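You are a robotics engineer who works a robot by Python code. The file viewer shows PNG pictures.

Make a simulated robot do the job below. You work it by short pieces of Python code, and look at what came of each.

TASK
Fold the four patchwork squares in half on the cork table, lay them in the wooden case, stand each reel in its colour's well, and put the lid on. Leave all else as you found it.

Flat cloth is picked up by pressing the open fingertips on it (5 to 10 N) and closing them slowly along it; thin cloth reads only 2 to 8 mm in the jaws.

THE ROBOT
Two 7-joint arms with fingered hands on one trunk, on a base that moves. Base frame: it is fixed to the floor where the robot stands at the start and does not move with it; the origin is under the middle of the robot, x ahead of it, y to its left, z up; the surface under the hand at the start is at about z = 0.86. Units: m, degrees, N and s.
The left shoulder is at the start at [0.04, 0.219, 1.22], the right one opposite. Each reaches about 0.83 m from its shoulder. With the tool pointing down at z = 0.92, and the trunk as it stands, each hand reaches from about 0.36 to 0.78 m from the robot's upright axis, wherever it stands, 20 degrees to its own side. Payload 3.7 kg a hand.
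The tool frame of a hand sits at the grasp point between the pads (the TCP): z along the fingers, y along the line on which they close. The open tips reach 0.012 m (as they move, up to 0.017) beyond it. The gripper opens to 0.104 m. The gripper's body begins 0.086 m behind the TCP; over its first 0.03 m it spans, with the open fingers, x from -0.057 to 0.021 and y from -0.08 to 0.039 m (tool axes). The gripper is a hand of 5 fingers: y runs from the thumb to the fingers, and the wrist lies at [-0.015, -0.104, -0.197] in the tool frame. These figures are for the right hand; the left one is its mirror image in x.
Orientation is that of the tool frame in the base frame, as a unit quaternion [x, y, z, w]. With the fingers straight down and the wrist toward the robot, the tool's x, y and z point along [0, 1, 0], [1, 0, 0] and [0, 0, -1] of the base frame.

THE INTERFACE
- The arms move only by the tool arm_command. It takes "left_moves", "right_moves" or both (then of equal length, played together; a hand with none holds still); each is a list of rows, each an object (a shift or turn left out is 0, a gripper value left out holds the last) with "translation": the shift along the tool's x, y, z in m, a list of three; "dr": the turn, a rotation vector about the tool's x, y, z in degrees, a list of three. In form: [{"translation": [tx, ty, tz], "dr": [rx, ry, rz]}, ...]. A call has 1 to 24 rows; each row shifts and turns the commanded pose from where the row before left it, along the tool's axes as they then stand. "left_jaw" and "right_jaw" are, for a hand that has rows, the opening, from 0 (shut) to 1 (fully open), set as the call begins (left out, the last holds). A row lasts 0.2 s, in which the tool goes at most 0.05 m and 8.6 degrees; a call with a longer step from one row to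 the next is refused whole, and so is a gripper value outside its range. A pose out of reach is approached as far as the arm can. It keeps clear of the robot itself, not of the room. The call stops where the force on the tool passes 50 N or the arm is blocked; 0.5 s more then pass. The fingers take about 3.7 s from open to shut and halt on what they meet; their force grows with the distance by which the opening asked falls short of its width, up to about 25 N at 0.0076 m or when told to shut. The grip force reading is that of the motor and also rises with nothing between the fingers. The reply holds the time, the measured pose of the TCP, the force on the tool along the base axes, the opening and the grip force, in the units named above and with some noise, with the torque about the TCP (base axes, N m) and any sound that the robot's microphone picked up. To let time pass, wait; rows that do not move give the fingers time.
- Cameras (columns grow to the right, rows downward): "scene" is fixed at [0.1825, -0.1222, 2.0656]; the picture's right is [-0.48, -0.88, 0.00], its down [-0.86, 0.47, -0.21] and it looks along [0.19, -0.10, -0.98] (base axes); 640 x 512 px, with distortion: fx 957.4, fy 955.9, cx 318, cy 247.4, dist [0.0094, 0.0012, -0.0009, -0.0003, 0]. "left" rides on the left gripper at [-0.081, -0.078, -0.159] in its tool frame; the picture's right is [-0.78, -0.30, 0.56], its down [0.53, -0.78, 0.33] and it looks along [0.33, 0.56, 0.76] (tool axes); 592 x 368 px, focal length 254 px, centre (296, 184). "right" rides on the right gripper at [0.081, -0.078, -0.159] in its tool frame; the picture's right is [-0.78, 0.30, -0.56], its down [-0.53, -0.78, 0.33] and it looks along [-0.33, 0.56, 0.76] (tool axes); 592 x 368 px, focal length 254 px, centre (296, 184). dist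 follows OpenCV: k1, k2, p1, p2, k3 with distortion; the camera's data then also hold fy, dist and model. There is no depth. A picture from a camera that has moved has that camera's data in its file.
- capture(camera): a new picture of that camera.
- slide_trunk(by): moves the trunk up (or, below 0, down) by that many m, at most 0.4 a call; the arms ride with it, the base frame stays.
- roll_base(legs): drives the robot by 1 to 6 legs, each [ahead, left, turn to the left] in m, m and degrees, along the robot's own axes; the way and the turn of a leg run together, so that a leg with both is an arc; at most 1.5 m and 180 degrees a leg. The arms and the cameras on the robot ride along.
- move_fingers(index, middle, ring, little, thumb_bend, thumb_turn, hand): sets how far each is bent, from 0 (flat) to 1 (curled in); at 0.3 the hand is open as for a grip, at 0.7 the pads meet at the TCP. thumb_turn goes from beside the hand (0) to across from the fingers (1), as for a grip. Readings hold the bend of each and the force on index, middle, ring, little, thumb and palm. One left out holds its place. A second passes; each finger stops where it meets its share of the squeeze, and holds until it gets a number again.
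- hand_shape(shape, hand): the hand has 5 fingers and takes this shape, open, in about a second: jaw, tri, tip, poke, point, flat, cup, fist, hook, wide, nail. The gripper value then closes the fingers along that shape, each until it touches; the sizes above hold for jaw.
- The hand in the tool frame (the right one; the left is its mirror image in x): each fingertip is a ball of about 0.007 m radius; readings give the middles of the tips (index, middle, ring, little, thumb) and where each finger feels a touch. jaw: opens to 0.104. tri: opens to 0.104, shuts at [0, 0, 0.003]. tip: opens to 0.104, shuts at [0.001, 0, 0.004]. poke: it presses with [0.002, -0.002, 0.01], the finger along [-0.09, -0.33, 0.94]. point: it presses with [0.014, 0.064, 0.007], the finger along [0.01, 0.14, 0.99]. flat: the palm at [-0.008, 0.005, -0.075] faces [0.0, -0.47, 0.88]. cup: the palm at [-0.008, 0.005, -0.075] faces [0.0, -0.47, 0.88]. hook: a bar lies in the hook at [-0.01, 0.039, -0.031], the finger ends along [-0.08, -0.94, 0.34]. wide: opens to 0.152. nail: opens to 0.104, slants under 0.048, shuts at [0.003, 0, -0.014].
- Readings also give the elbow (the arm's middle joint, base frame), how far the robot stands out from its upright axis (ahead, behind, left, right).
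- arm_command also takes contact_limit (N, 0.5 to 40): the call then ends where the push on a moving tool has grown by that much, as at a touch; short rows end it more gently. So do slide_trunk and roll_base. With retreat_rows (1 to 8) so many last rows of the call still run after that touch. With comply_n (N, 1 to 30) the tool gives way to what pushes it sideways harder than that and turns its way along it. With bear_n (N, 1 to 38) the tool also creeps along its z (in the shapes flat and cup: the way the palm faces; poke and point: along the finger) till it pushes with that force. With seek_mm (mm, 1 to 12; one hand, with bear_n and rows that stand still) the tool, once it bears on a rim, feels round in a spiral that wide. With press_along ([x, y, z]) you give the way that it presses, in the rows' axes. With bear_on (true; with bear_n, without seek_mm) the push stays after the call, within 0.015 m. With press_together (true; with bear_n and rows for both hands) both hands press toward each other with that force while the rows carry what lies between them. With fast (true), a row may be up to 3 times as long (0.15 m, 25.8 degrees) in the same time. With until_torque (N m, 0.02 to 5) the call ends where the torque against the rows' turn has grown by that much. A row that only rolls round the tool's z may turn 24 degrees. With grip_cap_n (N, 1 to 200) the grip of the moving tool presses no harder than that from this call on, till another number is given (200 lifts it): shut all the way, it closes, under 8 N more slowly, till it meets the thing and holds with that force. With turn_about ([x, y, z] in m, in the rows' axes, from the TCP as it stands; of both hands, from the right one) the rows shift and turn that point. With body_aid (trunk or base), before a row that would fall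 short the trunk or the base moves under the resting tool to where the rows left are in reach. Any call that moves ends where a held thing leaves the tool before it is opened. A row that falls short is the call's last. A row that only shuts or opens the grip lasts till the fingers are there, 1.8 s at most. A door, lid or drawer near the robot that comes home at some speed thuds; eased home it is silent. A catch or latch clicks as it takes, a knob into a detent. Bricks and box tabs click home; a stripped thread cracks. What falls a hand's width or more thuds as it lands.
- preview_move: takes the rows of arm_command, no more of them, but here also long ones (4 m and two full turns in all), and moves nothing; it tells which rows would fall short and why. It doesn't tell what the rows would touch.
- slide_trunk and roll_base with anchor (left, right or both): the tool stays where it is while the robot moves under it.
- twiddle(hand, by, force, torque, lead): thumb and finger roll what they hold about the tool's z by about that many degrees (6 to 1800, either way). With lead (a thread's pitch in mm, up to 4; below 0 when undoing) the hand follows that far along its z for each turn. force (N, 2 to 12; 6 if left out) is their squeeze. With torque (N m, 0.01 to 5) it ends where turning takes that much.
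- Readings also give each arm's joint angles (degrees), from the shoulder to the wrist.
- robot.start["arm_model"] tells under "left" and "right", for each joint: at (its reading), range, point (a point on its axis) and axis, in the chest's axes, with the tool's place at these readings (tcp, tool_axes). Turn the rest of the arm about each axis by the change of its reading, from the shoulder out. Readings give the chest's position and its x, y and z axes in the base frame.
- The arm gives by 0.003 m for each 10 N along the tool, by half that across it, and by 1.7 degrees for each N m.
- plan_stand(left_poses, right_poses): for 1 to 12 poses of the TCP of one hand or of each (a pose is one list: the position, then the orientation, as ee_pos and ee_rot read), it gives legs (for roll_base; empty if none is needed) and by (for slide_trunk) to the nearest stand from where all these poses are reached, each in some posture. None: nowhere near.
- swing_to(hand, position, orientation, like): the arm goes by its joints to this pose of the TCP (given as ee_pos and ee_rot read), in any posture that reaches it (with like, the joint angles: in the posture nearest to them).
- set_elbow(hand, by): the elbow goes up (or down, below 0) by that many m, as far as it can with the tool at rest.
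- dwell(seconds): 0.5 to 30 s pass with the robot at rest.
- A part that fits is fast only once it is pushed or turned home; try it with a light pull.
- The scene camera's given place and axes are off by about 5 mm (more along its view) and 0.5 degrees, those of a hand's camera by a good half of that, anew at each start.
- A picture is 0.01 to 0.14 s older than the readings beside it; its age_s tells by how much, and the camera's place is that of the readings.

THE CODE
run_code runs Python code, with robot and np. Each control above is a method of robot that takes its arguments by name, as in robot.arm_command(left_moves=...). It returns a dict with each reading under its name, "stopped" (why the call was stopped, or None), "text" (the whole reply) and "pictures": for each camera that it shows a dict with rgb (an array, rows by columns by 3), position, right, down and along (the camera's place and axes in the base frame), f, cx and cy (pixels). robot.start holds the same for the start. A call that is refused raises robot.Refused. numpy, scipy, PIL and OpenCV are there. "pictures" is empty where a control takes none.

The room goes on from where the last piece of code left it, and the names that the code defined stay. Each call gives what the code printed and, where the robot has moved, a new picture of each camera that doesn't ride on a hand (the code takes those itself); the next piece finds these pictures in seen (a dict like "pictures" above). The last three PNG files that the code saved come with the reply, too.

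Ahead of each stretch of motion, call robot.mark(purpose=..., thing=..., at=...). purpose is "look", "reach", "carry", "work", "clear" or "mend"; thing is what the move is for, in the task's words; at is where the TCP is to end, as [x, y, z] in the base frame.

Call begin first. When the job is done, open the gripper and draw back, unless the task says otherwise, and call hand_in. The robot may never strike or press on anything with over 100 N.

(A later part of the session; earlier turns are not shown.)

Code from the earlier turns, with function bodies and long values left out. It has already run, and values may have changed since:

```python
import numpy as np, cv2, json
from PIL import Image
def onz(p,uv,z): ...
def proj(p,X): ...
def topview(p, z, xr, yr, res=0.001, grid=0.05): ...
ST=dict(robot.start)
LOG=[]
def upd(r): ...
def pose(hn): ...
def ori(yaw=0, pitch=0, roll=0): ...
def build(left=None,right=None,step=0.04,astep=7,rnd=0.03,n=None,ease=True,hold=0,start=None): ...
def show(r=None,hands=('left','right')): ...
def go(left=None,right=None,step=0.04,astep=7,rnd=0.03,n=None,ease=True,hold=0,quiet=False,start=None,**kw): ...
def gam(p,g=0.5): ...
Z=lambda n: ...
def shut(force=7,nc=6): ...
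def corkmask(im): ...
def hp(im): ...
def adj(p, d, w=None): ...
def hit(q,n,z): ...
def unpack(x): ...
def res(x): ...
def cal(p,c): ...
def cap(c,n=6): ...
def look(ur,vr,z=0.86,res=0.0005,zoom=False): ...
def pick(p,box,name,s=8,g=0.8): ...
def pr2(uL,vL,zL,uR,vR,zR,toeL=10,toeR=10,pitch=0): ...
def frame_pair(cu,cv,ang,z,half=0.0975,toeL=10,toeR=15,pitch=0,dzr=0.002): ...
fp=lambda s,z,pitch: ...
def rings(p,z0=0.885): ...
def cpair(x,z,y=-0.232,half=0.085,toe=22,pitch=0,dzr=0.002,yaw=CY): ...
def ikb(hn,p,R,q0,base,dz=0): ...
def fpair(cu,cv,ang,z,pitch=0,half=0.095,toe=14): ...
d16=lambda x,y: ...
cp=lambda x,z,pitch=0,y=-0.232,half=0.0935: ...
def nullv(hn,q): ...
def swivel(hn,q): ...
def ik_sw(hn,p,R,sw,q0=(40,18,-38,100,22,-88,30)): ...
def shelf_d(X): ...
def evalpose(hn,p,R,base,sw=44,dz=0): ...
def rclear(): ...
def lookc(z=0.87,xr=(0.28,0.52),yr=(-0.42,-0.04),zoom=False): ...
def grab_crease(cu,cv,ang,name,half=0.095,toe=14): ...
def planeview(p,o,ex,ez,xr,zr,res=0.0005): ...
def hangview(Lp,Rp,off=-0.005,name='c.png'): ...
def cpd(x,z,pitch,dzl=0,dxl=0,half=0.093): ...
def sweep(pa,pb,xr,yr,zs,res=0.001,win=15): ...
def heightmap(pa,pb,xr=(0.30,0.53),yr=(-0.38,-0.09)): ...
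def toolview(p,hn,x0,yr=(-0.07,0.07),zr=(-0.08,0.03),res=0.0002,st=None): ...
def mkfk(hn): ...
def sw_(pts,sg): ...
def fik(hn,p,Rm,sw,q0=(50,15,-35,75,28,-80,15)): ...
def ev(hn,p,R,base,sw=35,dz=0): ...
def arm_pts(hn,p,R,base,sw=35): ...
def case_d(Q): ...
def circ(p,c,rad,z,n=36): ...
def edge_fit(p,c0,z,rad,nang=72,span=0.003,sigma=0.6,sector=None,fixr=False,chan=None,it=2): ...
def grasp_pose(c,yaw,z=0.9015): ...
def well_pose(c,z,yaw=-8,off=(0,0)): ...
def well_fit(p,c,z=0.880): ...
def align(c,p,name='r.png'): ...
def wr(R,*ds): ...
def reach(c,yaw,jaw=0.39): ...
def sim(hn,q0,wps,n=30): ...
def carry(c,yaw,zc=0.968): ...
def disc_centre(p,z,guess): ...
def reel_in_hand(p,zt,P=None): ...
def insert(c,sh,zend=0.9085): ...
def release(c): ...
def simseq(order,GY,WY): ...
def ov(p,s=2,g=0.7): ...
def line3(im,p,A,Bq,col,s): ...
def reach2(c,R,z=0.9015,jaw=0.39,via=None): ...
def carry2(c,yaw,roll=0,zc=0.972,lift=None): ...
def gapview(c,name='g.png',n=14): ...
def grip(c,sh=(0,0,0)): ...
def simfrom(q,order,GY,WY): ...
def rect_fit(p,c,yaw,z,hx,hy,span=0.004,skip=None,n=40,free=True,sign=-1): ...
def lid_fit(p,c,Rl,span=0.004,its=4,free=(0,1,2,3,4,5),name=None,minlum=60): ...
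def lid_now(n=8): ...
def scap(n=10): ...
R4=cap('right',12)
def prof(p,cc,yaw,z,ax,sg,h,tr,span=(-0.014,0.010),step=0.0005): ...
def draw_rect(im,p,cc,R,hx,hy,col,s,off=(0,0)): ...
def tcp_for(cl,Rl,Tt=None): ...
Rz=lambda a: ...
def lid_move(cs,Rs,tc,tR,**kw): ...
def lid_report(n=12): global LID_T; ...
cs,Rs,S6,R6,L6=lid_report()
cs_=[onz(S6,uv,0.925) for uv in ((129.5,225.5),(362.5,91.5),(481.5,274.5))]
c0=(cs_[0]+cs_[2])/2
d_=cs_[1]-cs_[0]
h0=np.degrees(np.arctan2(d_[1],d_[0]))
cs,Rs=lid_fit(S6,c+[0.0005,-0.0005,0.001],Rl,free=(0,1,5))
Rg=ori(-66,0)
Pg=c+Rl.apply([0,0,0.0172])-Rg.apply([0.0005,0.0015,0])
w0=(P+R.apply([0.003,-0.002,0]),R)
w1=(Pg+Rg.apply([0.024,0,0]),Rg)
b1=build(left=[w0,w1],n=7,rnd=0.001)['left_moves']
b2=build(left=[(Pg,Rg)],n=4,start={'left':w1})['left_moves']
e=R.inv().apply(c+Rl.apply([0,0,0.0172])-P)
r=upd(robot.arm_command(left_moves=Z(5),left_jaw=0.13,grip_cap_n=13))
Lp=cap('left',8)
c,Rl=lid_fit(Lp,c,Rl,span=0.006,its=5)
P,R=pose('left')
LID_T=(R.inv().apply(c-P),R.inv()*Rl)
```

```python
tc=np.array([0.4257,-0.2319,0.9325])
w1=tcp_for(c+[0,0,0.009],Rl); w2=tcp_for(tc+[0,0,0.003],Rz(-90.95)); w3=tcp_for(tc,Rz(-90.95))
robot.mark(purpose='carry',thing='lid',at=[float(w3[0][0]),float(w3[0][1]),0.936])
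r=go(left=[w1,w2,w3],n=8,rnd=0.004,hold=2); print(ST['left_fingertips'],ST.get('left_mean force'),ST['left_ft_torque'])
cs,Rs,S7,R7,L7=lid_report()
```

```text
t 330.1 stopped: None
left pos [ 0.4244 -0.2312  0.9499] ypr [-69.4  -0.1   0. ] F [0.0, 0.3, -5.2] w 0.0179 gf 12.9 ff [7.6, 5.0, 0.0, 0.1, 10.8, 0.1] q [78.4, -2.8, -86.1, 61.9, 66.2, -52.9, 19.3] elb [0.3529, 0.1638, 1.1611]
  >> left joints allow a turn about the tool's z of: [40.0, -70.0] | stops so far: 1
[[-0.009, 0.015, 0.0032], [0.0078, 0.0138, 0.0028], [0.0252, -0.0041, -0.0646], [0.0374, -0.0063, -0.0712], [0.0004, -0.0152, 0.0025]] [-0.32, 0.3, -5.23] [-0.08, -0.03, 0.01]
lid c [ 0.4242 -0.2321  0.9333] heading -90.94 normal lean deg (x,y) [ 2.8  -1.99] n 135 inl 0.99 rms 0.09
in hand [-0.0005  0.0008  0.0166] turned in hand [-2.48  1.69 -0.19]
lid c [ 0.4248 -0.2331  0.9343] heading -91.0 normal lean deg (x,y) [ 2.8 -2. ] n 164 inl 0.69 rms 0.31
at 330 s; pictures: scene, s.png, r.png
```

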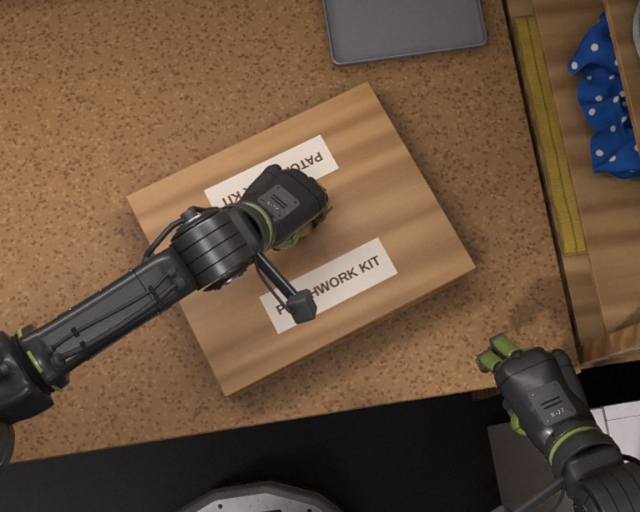

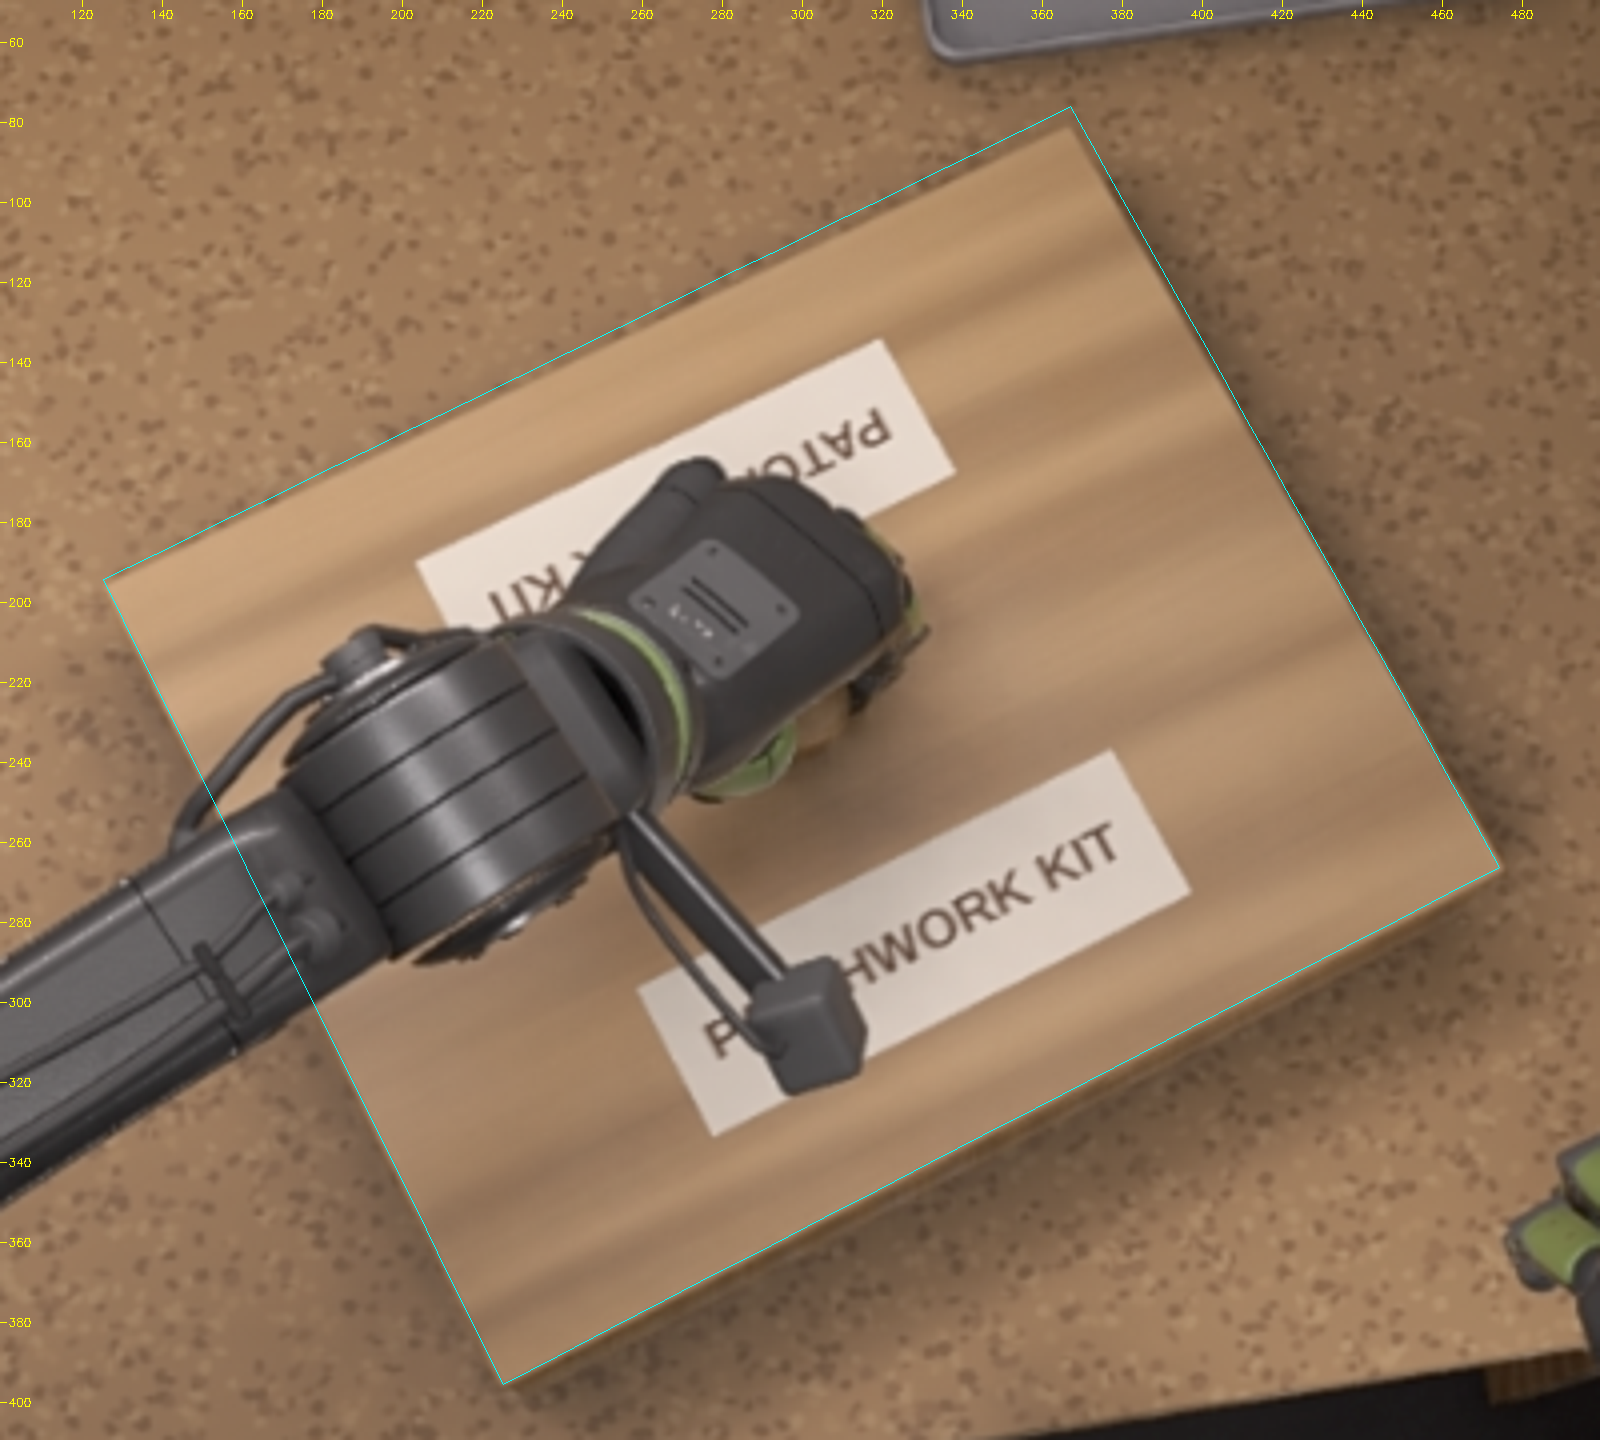

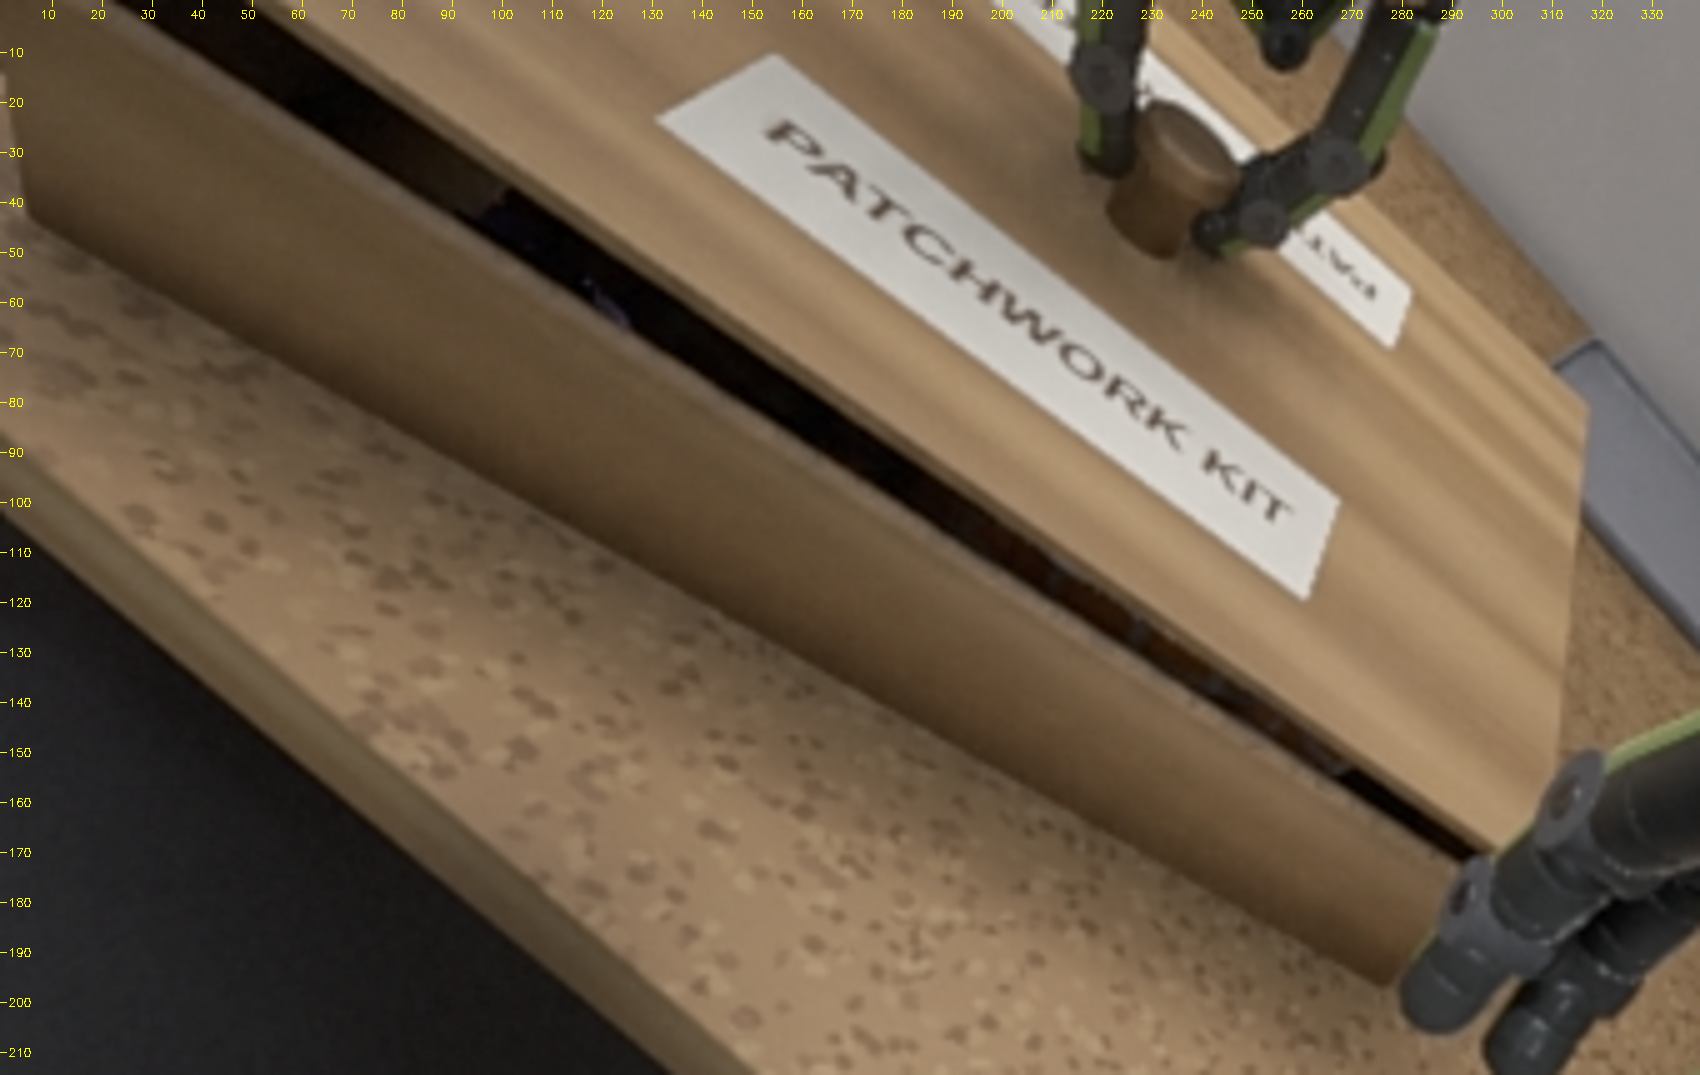

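```python
P,R=pose('left'); tR=Rz(-91.0); dR=tR*Rs.inv()
Pm=np.array([0.426,-0.2327,0.927])+dR.apply(P-cs); Pe=np.array([0.426,-0.2327,0.9165])+dR.apply(P-cs)
print(Pm,Pe)
r=go(left=[(Pm,dR*R),(Pe,dR*R)],n=8,rnd=0.001,ease=False,contact_limit=8); print(ST['left_fingertips'],ST['left_ft_torque'])
cs,Rs,S8,R8,L8=lid_report()
```

```text
[ 0.4249 -0.2303  0.9425] [ 0.4249 -0.2303  0.932 ]
t 332.6 stopped: stopped in row 8 (left hand): the force on the tool changed by as much as was asked; the commanded pose now lies on the row's line, as far along as the tool got
left pos [ 0.425  -0.2308  0.9365] ypr [-69.9   3.    1.8] F [-0.2, -0.2, -3.0] w 0.0181 gf 13.0 ff [7.6, 4.7, 0.0, 0.1, 11.2, 0.0] q [76.6, -1.1, -87.4, 65.1, 60.6, -49.5, 22.4] elb [0.3548, 0.173, 1.1511]
  >> left joints allow a turn about the tool's z of: [50.0, -70.0] | stops so far: 1 | stopped in row 8 (left hand): the force on the tool changed by as much as was asked; the commanded pose now lies on the row's line, as far along as the tool got
[[-0.009, 0.015, 0.0032], [0.0085, 0.0134, 0.0029], [0.0252, -0.0041, -0.0646], [0.0374, -0.0063, -0.0712], [0.0004, -0.0152, 0.0025]] [-0.09, -0.06, 0.0]
lid c [ 0.4255 -0.2321  0.9208] heading -90.87 normal lean deg (x,y) [0.02 0.09] n 135 inl 0.98 rms 0.08
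in hand [-0.0005  0.0005  0.0158] turned in hand [0.02 0.2  0.48]
lid c [ 0.4261 -0.2328  0.9218] heading -91.04 normal lean deg (x,y) [0.02 0.09] n 172 inl 0.74 rms 0.32
at 333 s; pictures: scene, s.png, r.png
```

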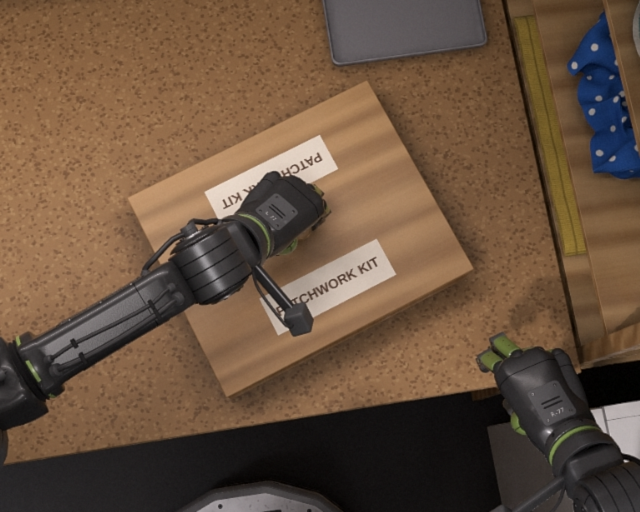

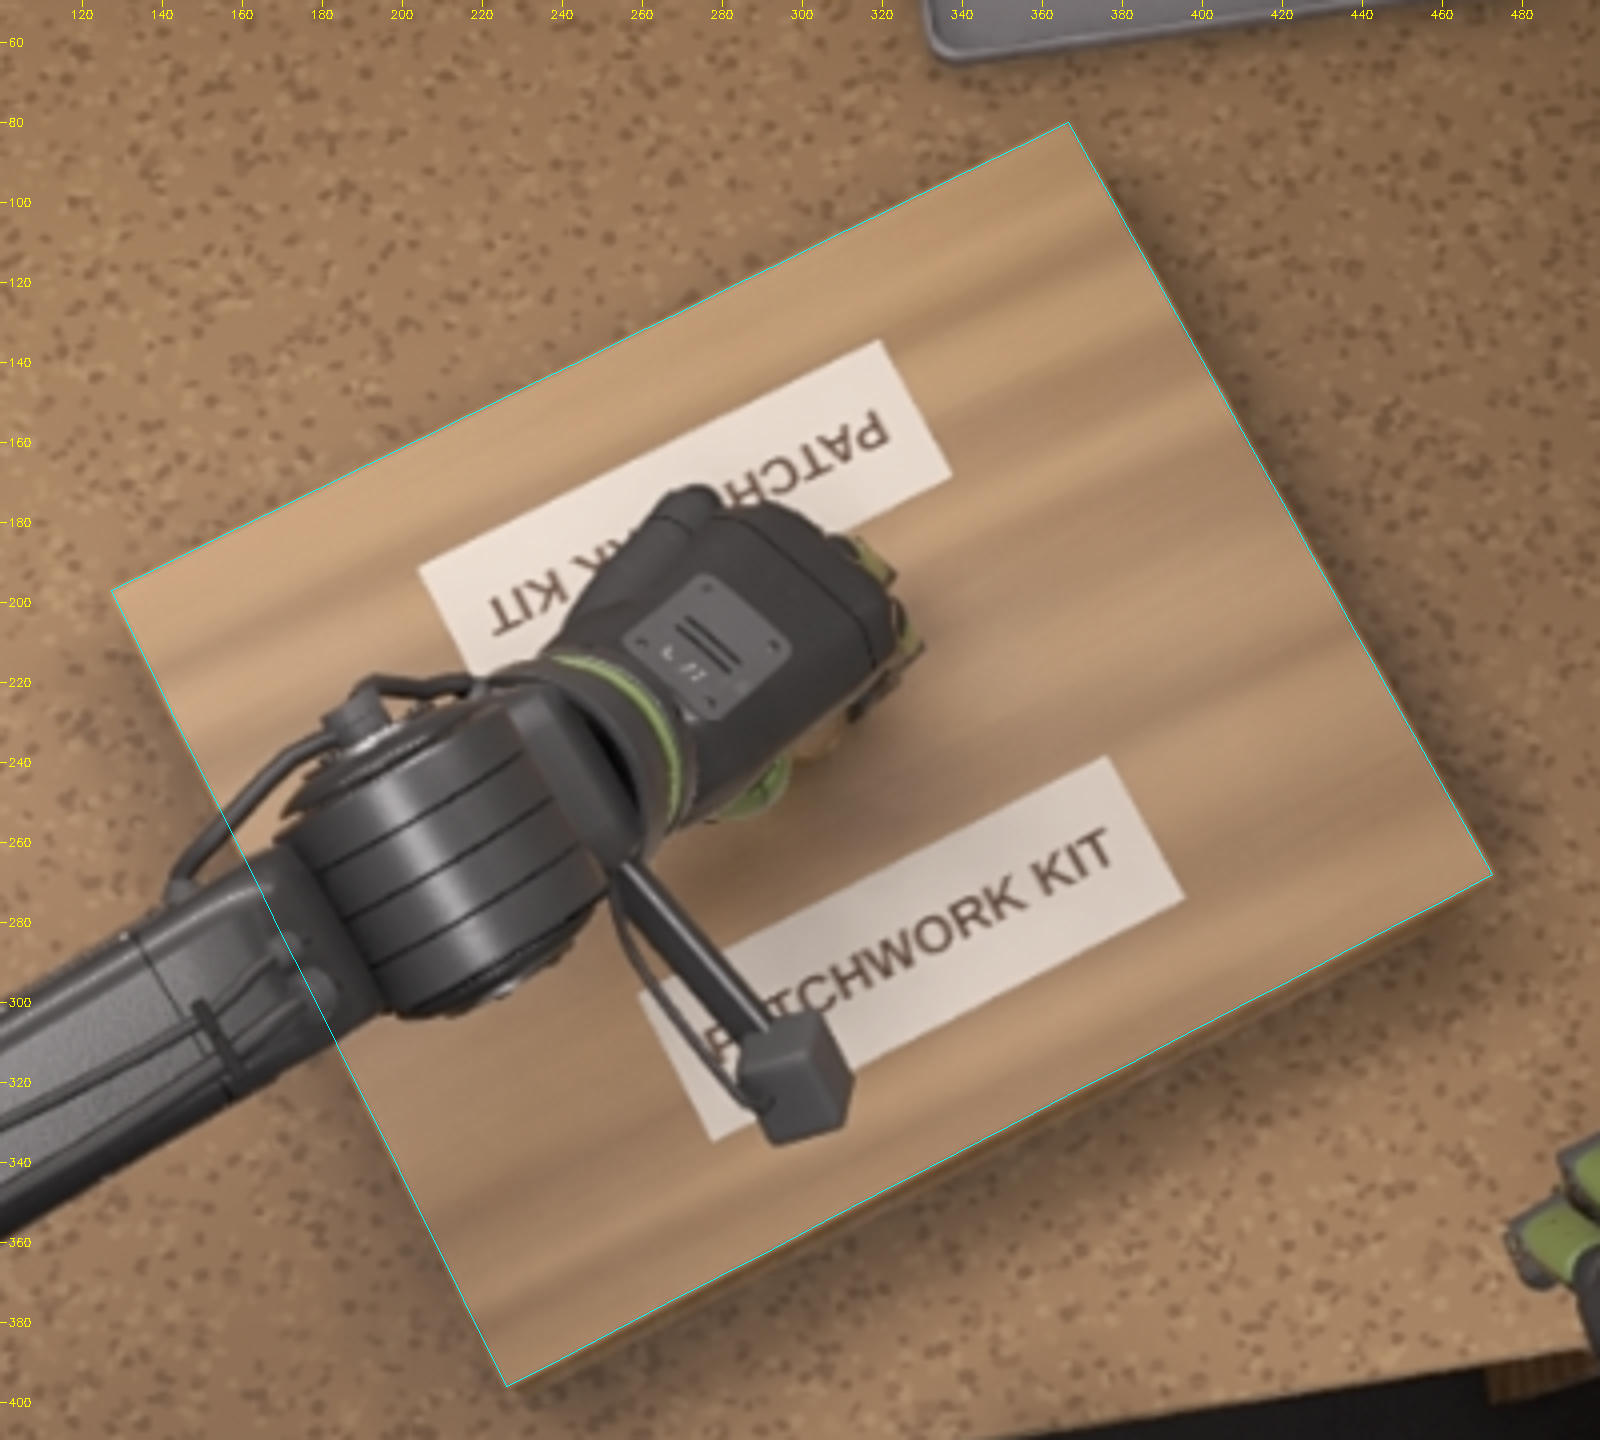

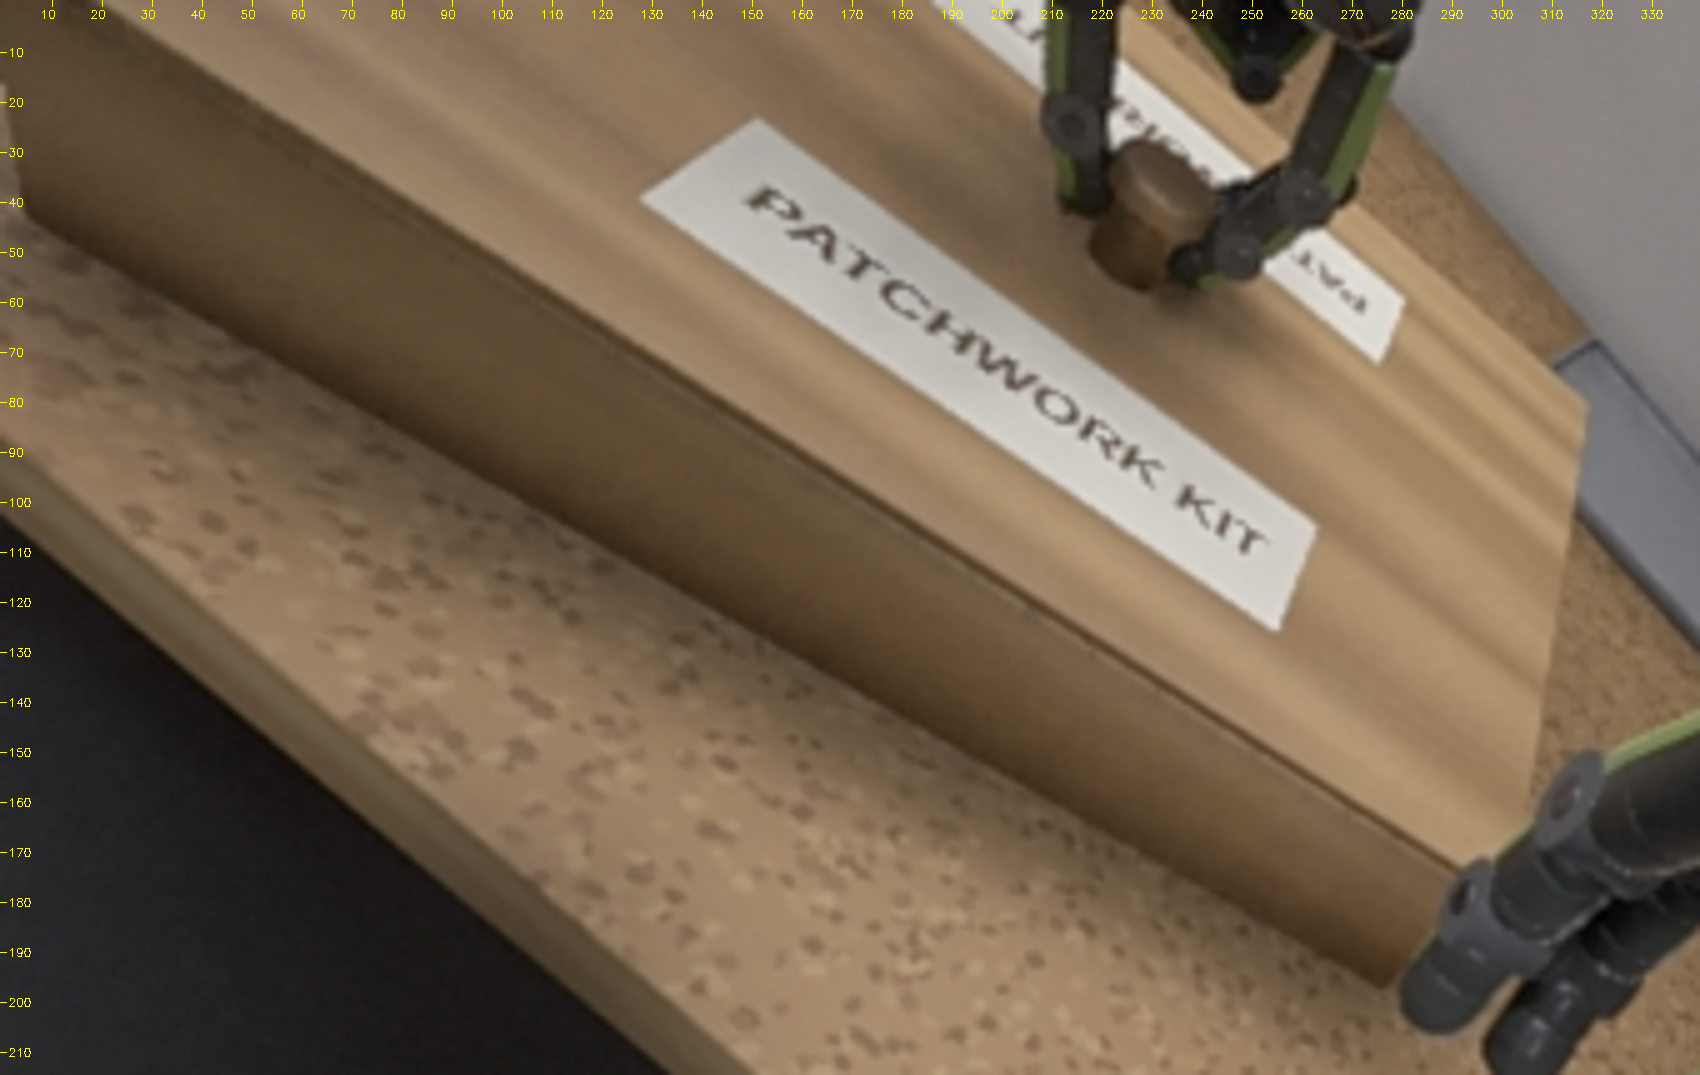

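```python
def sideview(p,x0,yr=(-0.40,-0.07),zr=(0.895,0.935),res=0.0002,g=0.6):
    ys=np.arange(yr[1],yr[0],-res); zs=np.arange(zr[1],zr[0],-res/2); YY,ZZ=np.meshgrid(ys,zs)
    XX=x0+(YY+0.2327)*np.tan(np.radians(1.0))
    uv=proj(p,np.c_[XX.ravel(),YY.ravel(),ZZ.ravel()])
    im=cv2.remap(gam(p,g)['rgb'],uv[:,0].reshape(YY.shape).astype(np.float32),uv[:,1].reshape(YY.shape).astype(np.float32),cv2.INTER_CUBIC)
    for z in np.arange(0.90,0.935,0.005):
        r_=int((zr[1]-z)/(res/2)); cv2.line(im,(0,r_),(12,r_),(0,255,255),1); cv2.putText(im,f'{z:.3f}',(14,r_+4),0,0.4,(0,255,255),1)
    return im
R8b=cap('right',20)
Image.fromarray(np.vstack([sideview(p,0.2895) for p in (R4,R7,R8b)])).save('a.png')
pick(R8b,(40,0,130,70),'b.png',16,0.6)
```

```text
at 333 s; pictures: a.png, b.png
```

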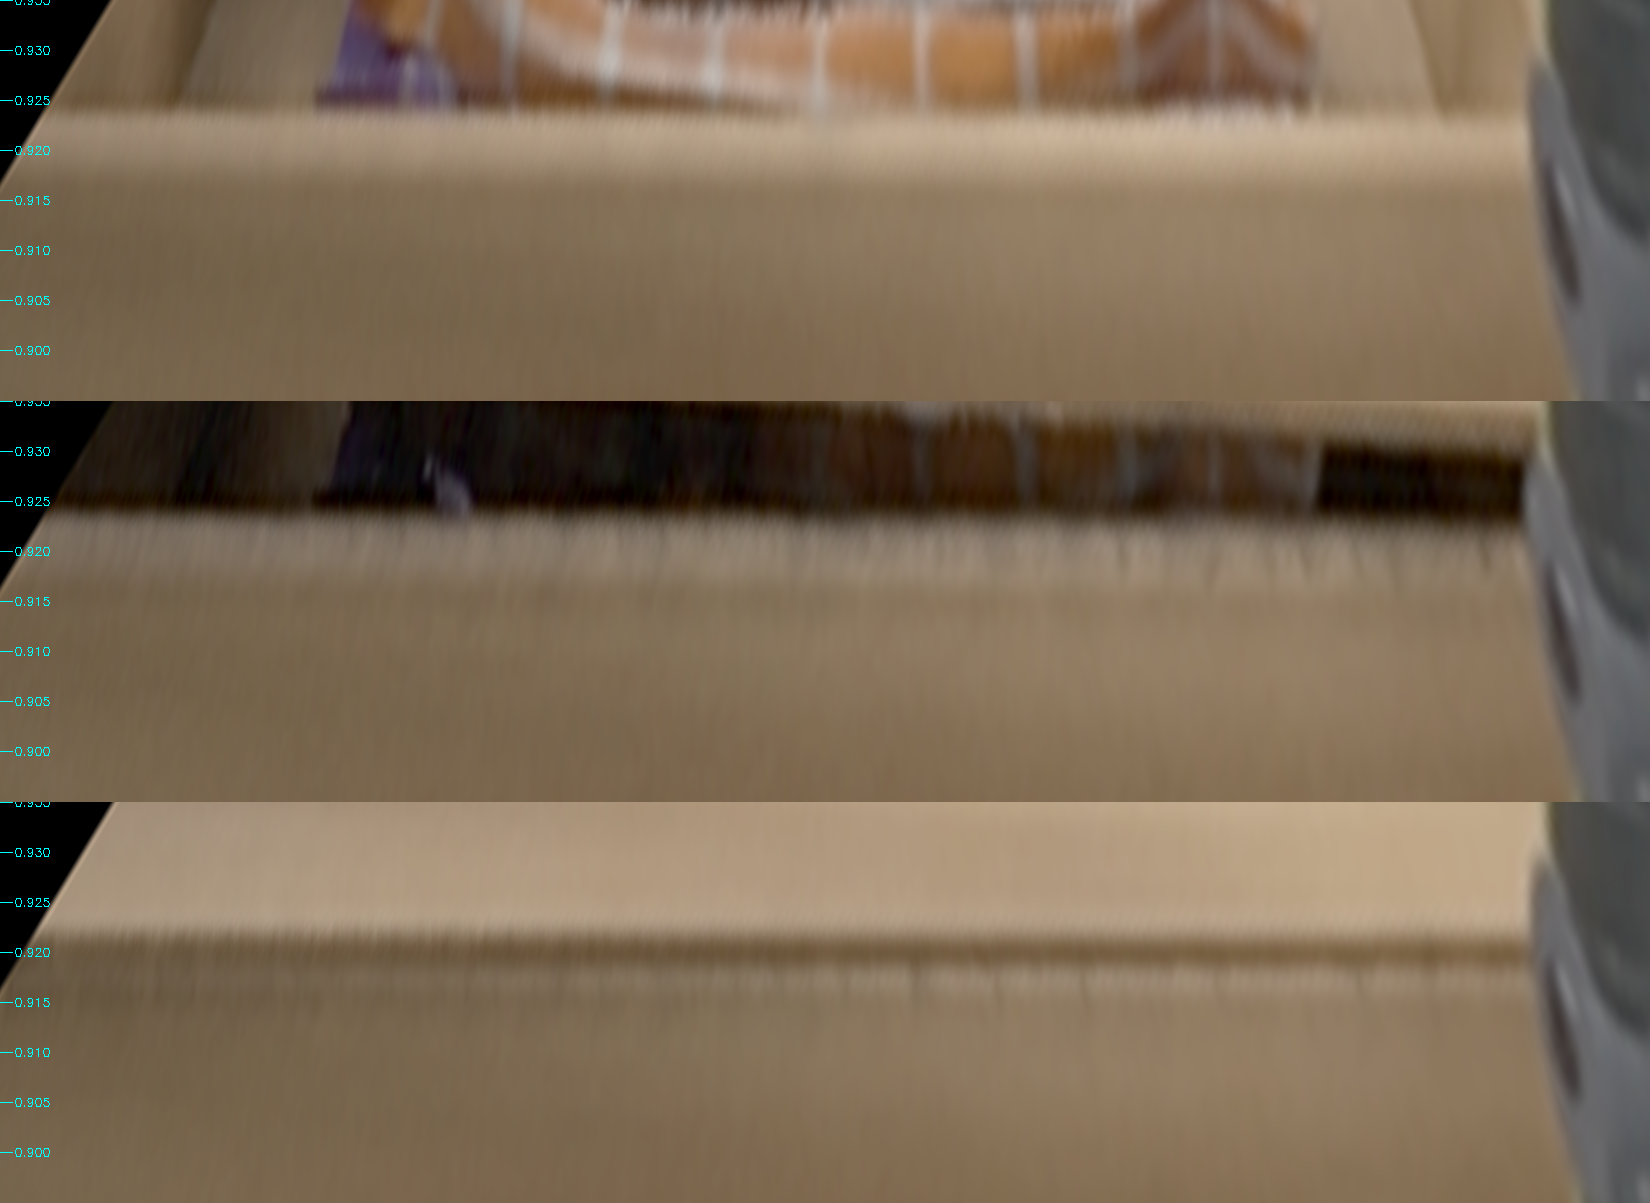

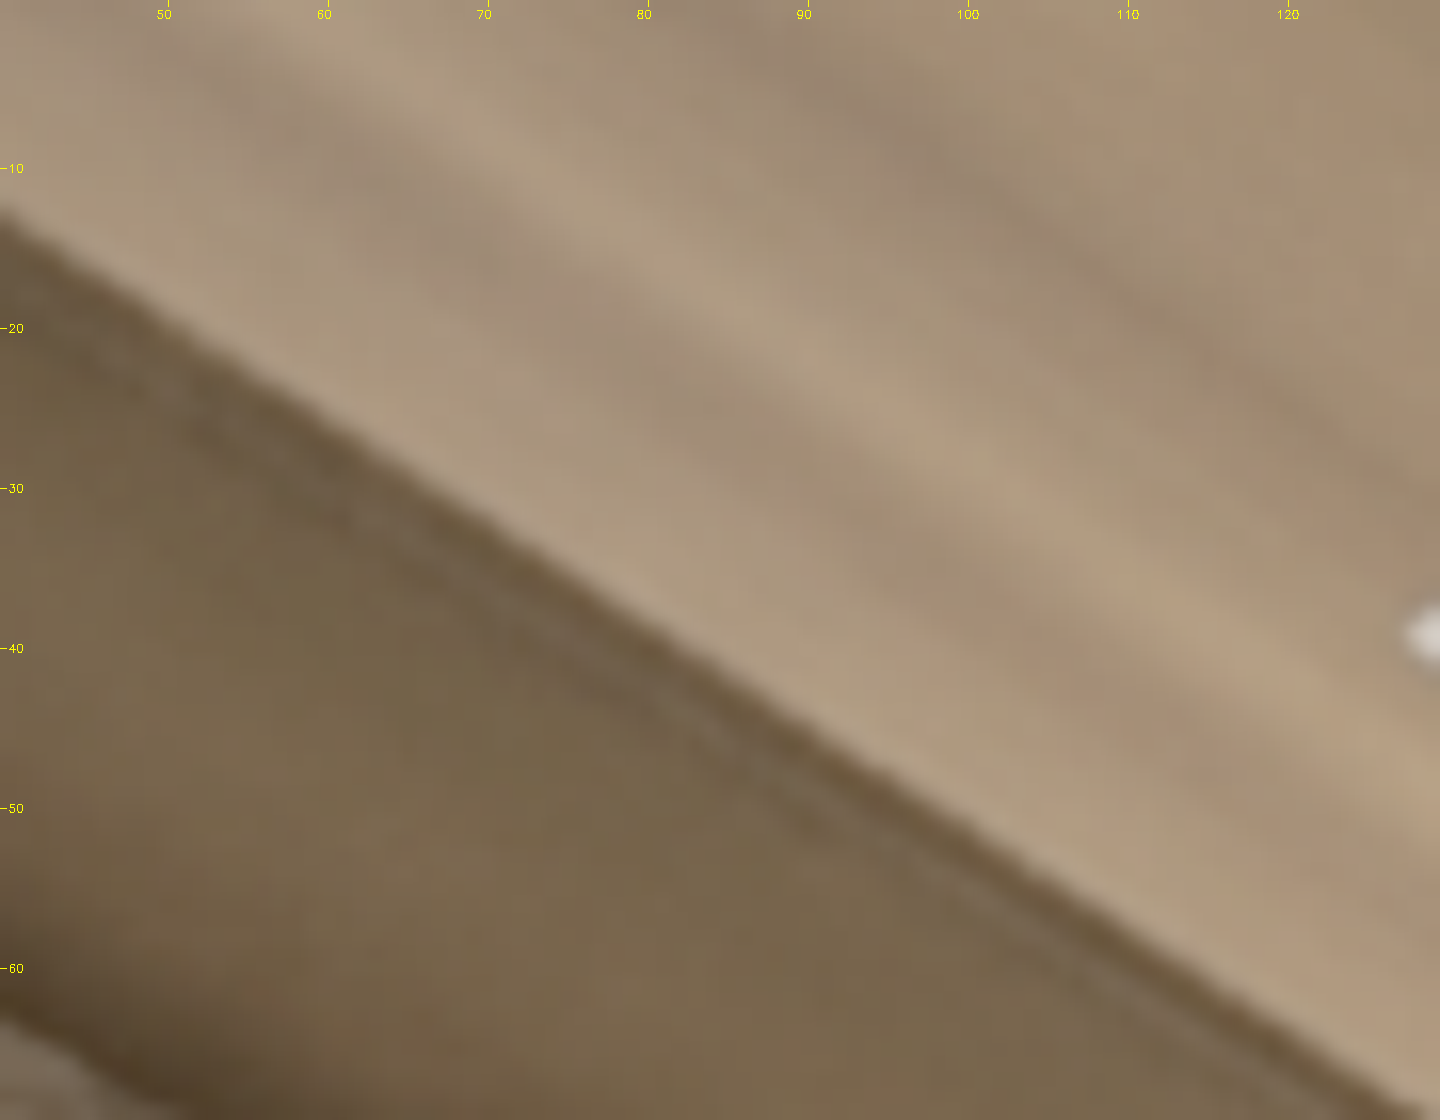

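```python
P,R=pose('left')
robot.mark(purpose='work',thing='lid',at=[float(P[0]),float(P[1]),float(P[2]-0.002)])
r=upd(robot.arm_command(left_moves=Z(7),bear_n=18,press_along=[float(x) for x in R.inv().apply([0,0,-1])])); show(r,['left']); print(ST['left_fingertips'],ST.get('left_mean force'),ST.get('left_touch'))
cs,Rs,S9,R9,L9=lid_report()
Image.fromarray(np.vstack([sideview(p,0.2895) for p in (R8b,R9)])).save('s.png')
```

```text
t 334.3 stopped: None
left pos [ 0.4254 -0.2308  0.9315] ypr [-69.9   3.4   1.9] F [0.5, 2.6, 13.2] w 0.0186 gf 12.8 ff [7.8, 5.9, 0.0, 0.1, 17.3, 0.0] q [75.8, -1.4, -87.4, 64.2, 60.1, -48.6, 21.9] elb [0.3541, 0.1719, 1.146]
  >> left joints allow a turn about the tool's z of: [50.0, -70.0] | stops so far: 1
[[-0.009, 0.015, 0.0032], [0.009, 0.0122, 0.0021], [0.0252, -0.0041, -0.0646], [0.0374, -0.0063, -0.0712], [0.0004, -0.0152, 0.0025]] [0.27, 1.48, 8.08] [[-0.0076, 0.0105, 0.0044], [0.0062, 0.0077, 0.0019], None, None, [-0.001, -0.0118, 0.0043]]
lid c [ 0.4253 -0.2318  0.9207] heading -90.79 normal lean deg (x,y) [0.02 0.13] n 135 inl 0.96 rms 0.08
in hand [-0.0008  0.0003  0.0108] turned in hand [-0.18  0.27  0.09]
lid c [ 0.4259 -0.2327  0.9217] heading -90.88 normal lean deg (x,y) [0.02 0.13] n 170 inl 0.73 rms 0.3
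at 334 s; pictures: scene, r.png, s.png
```

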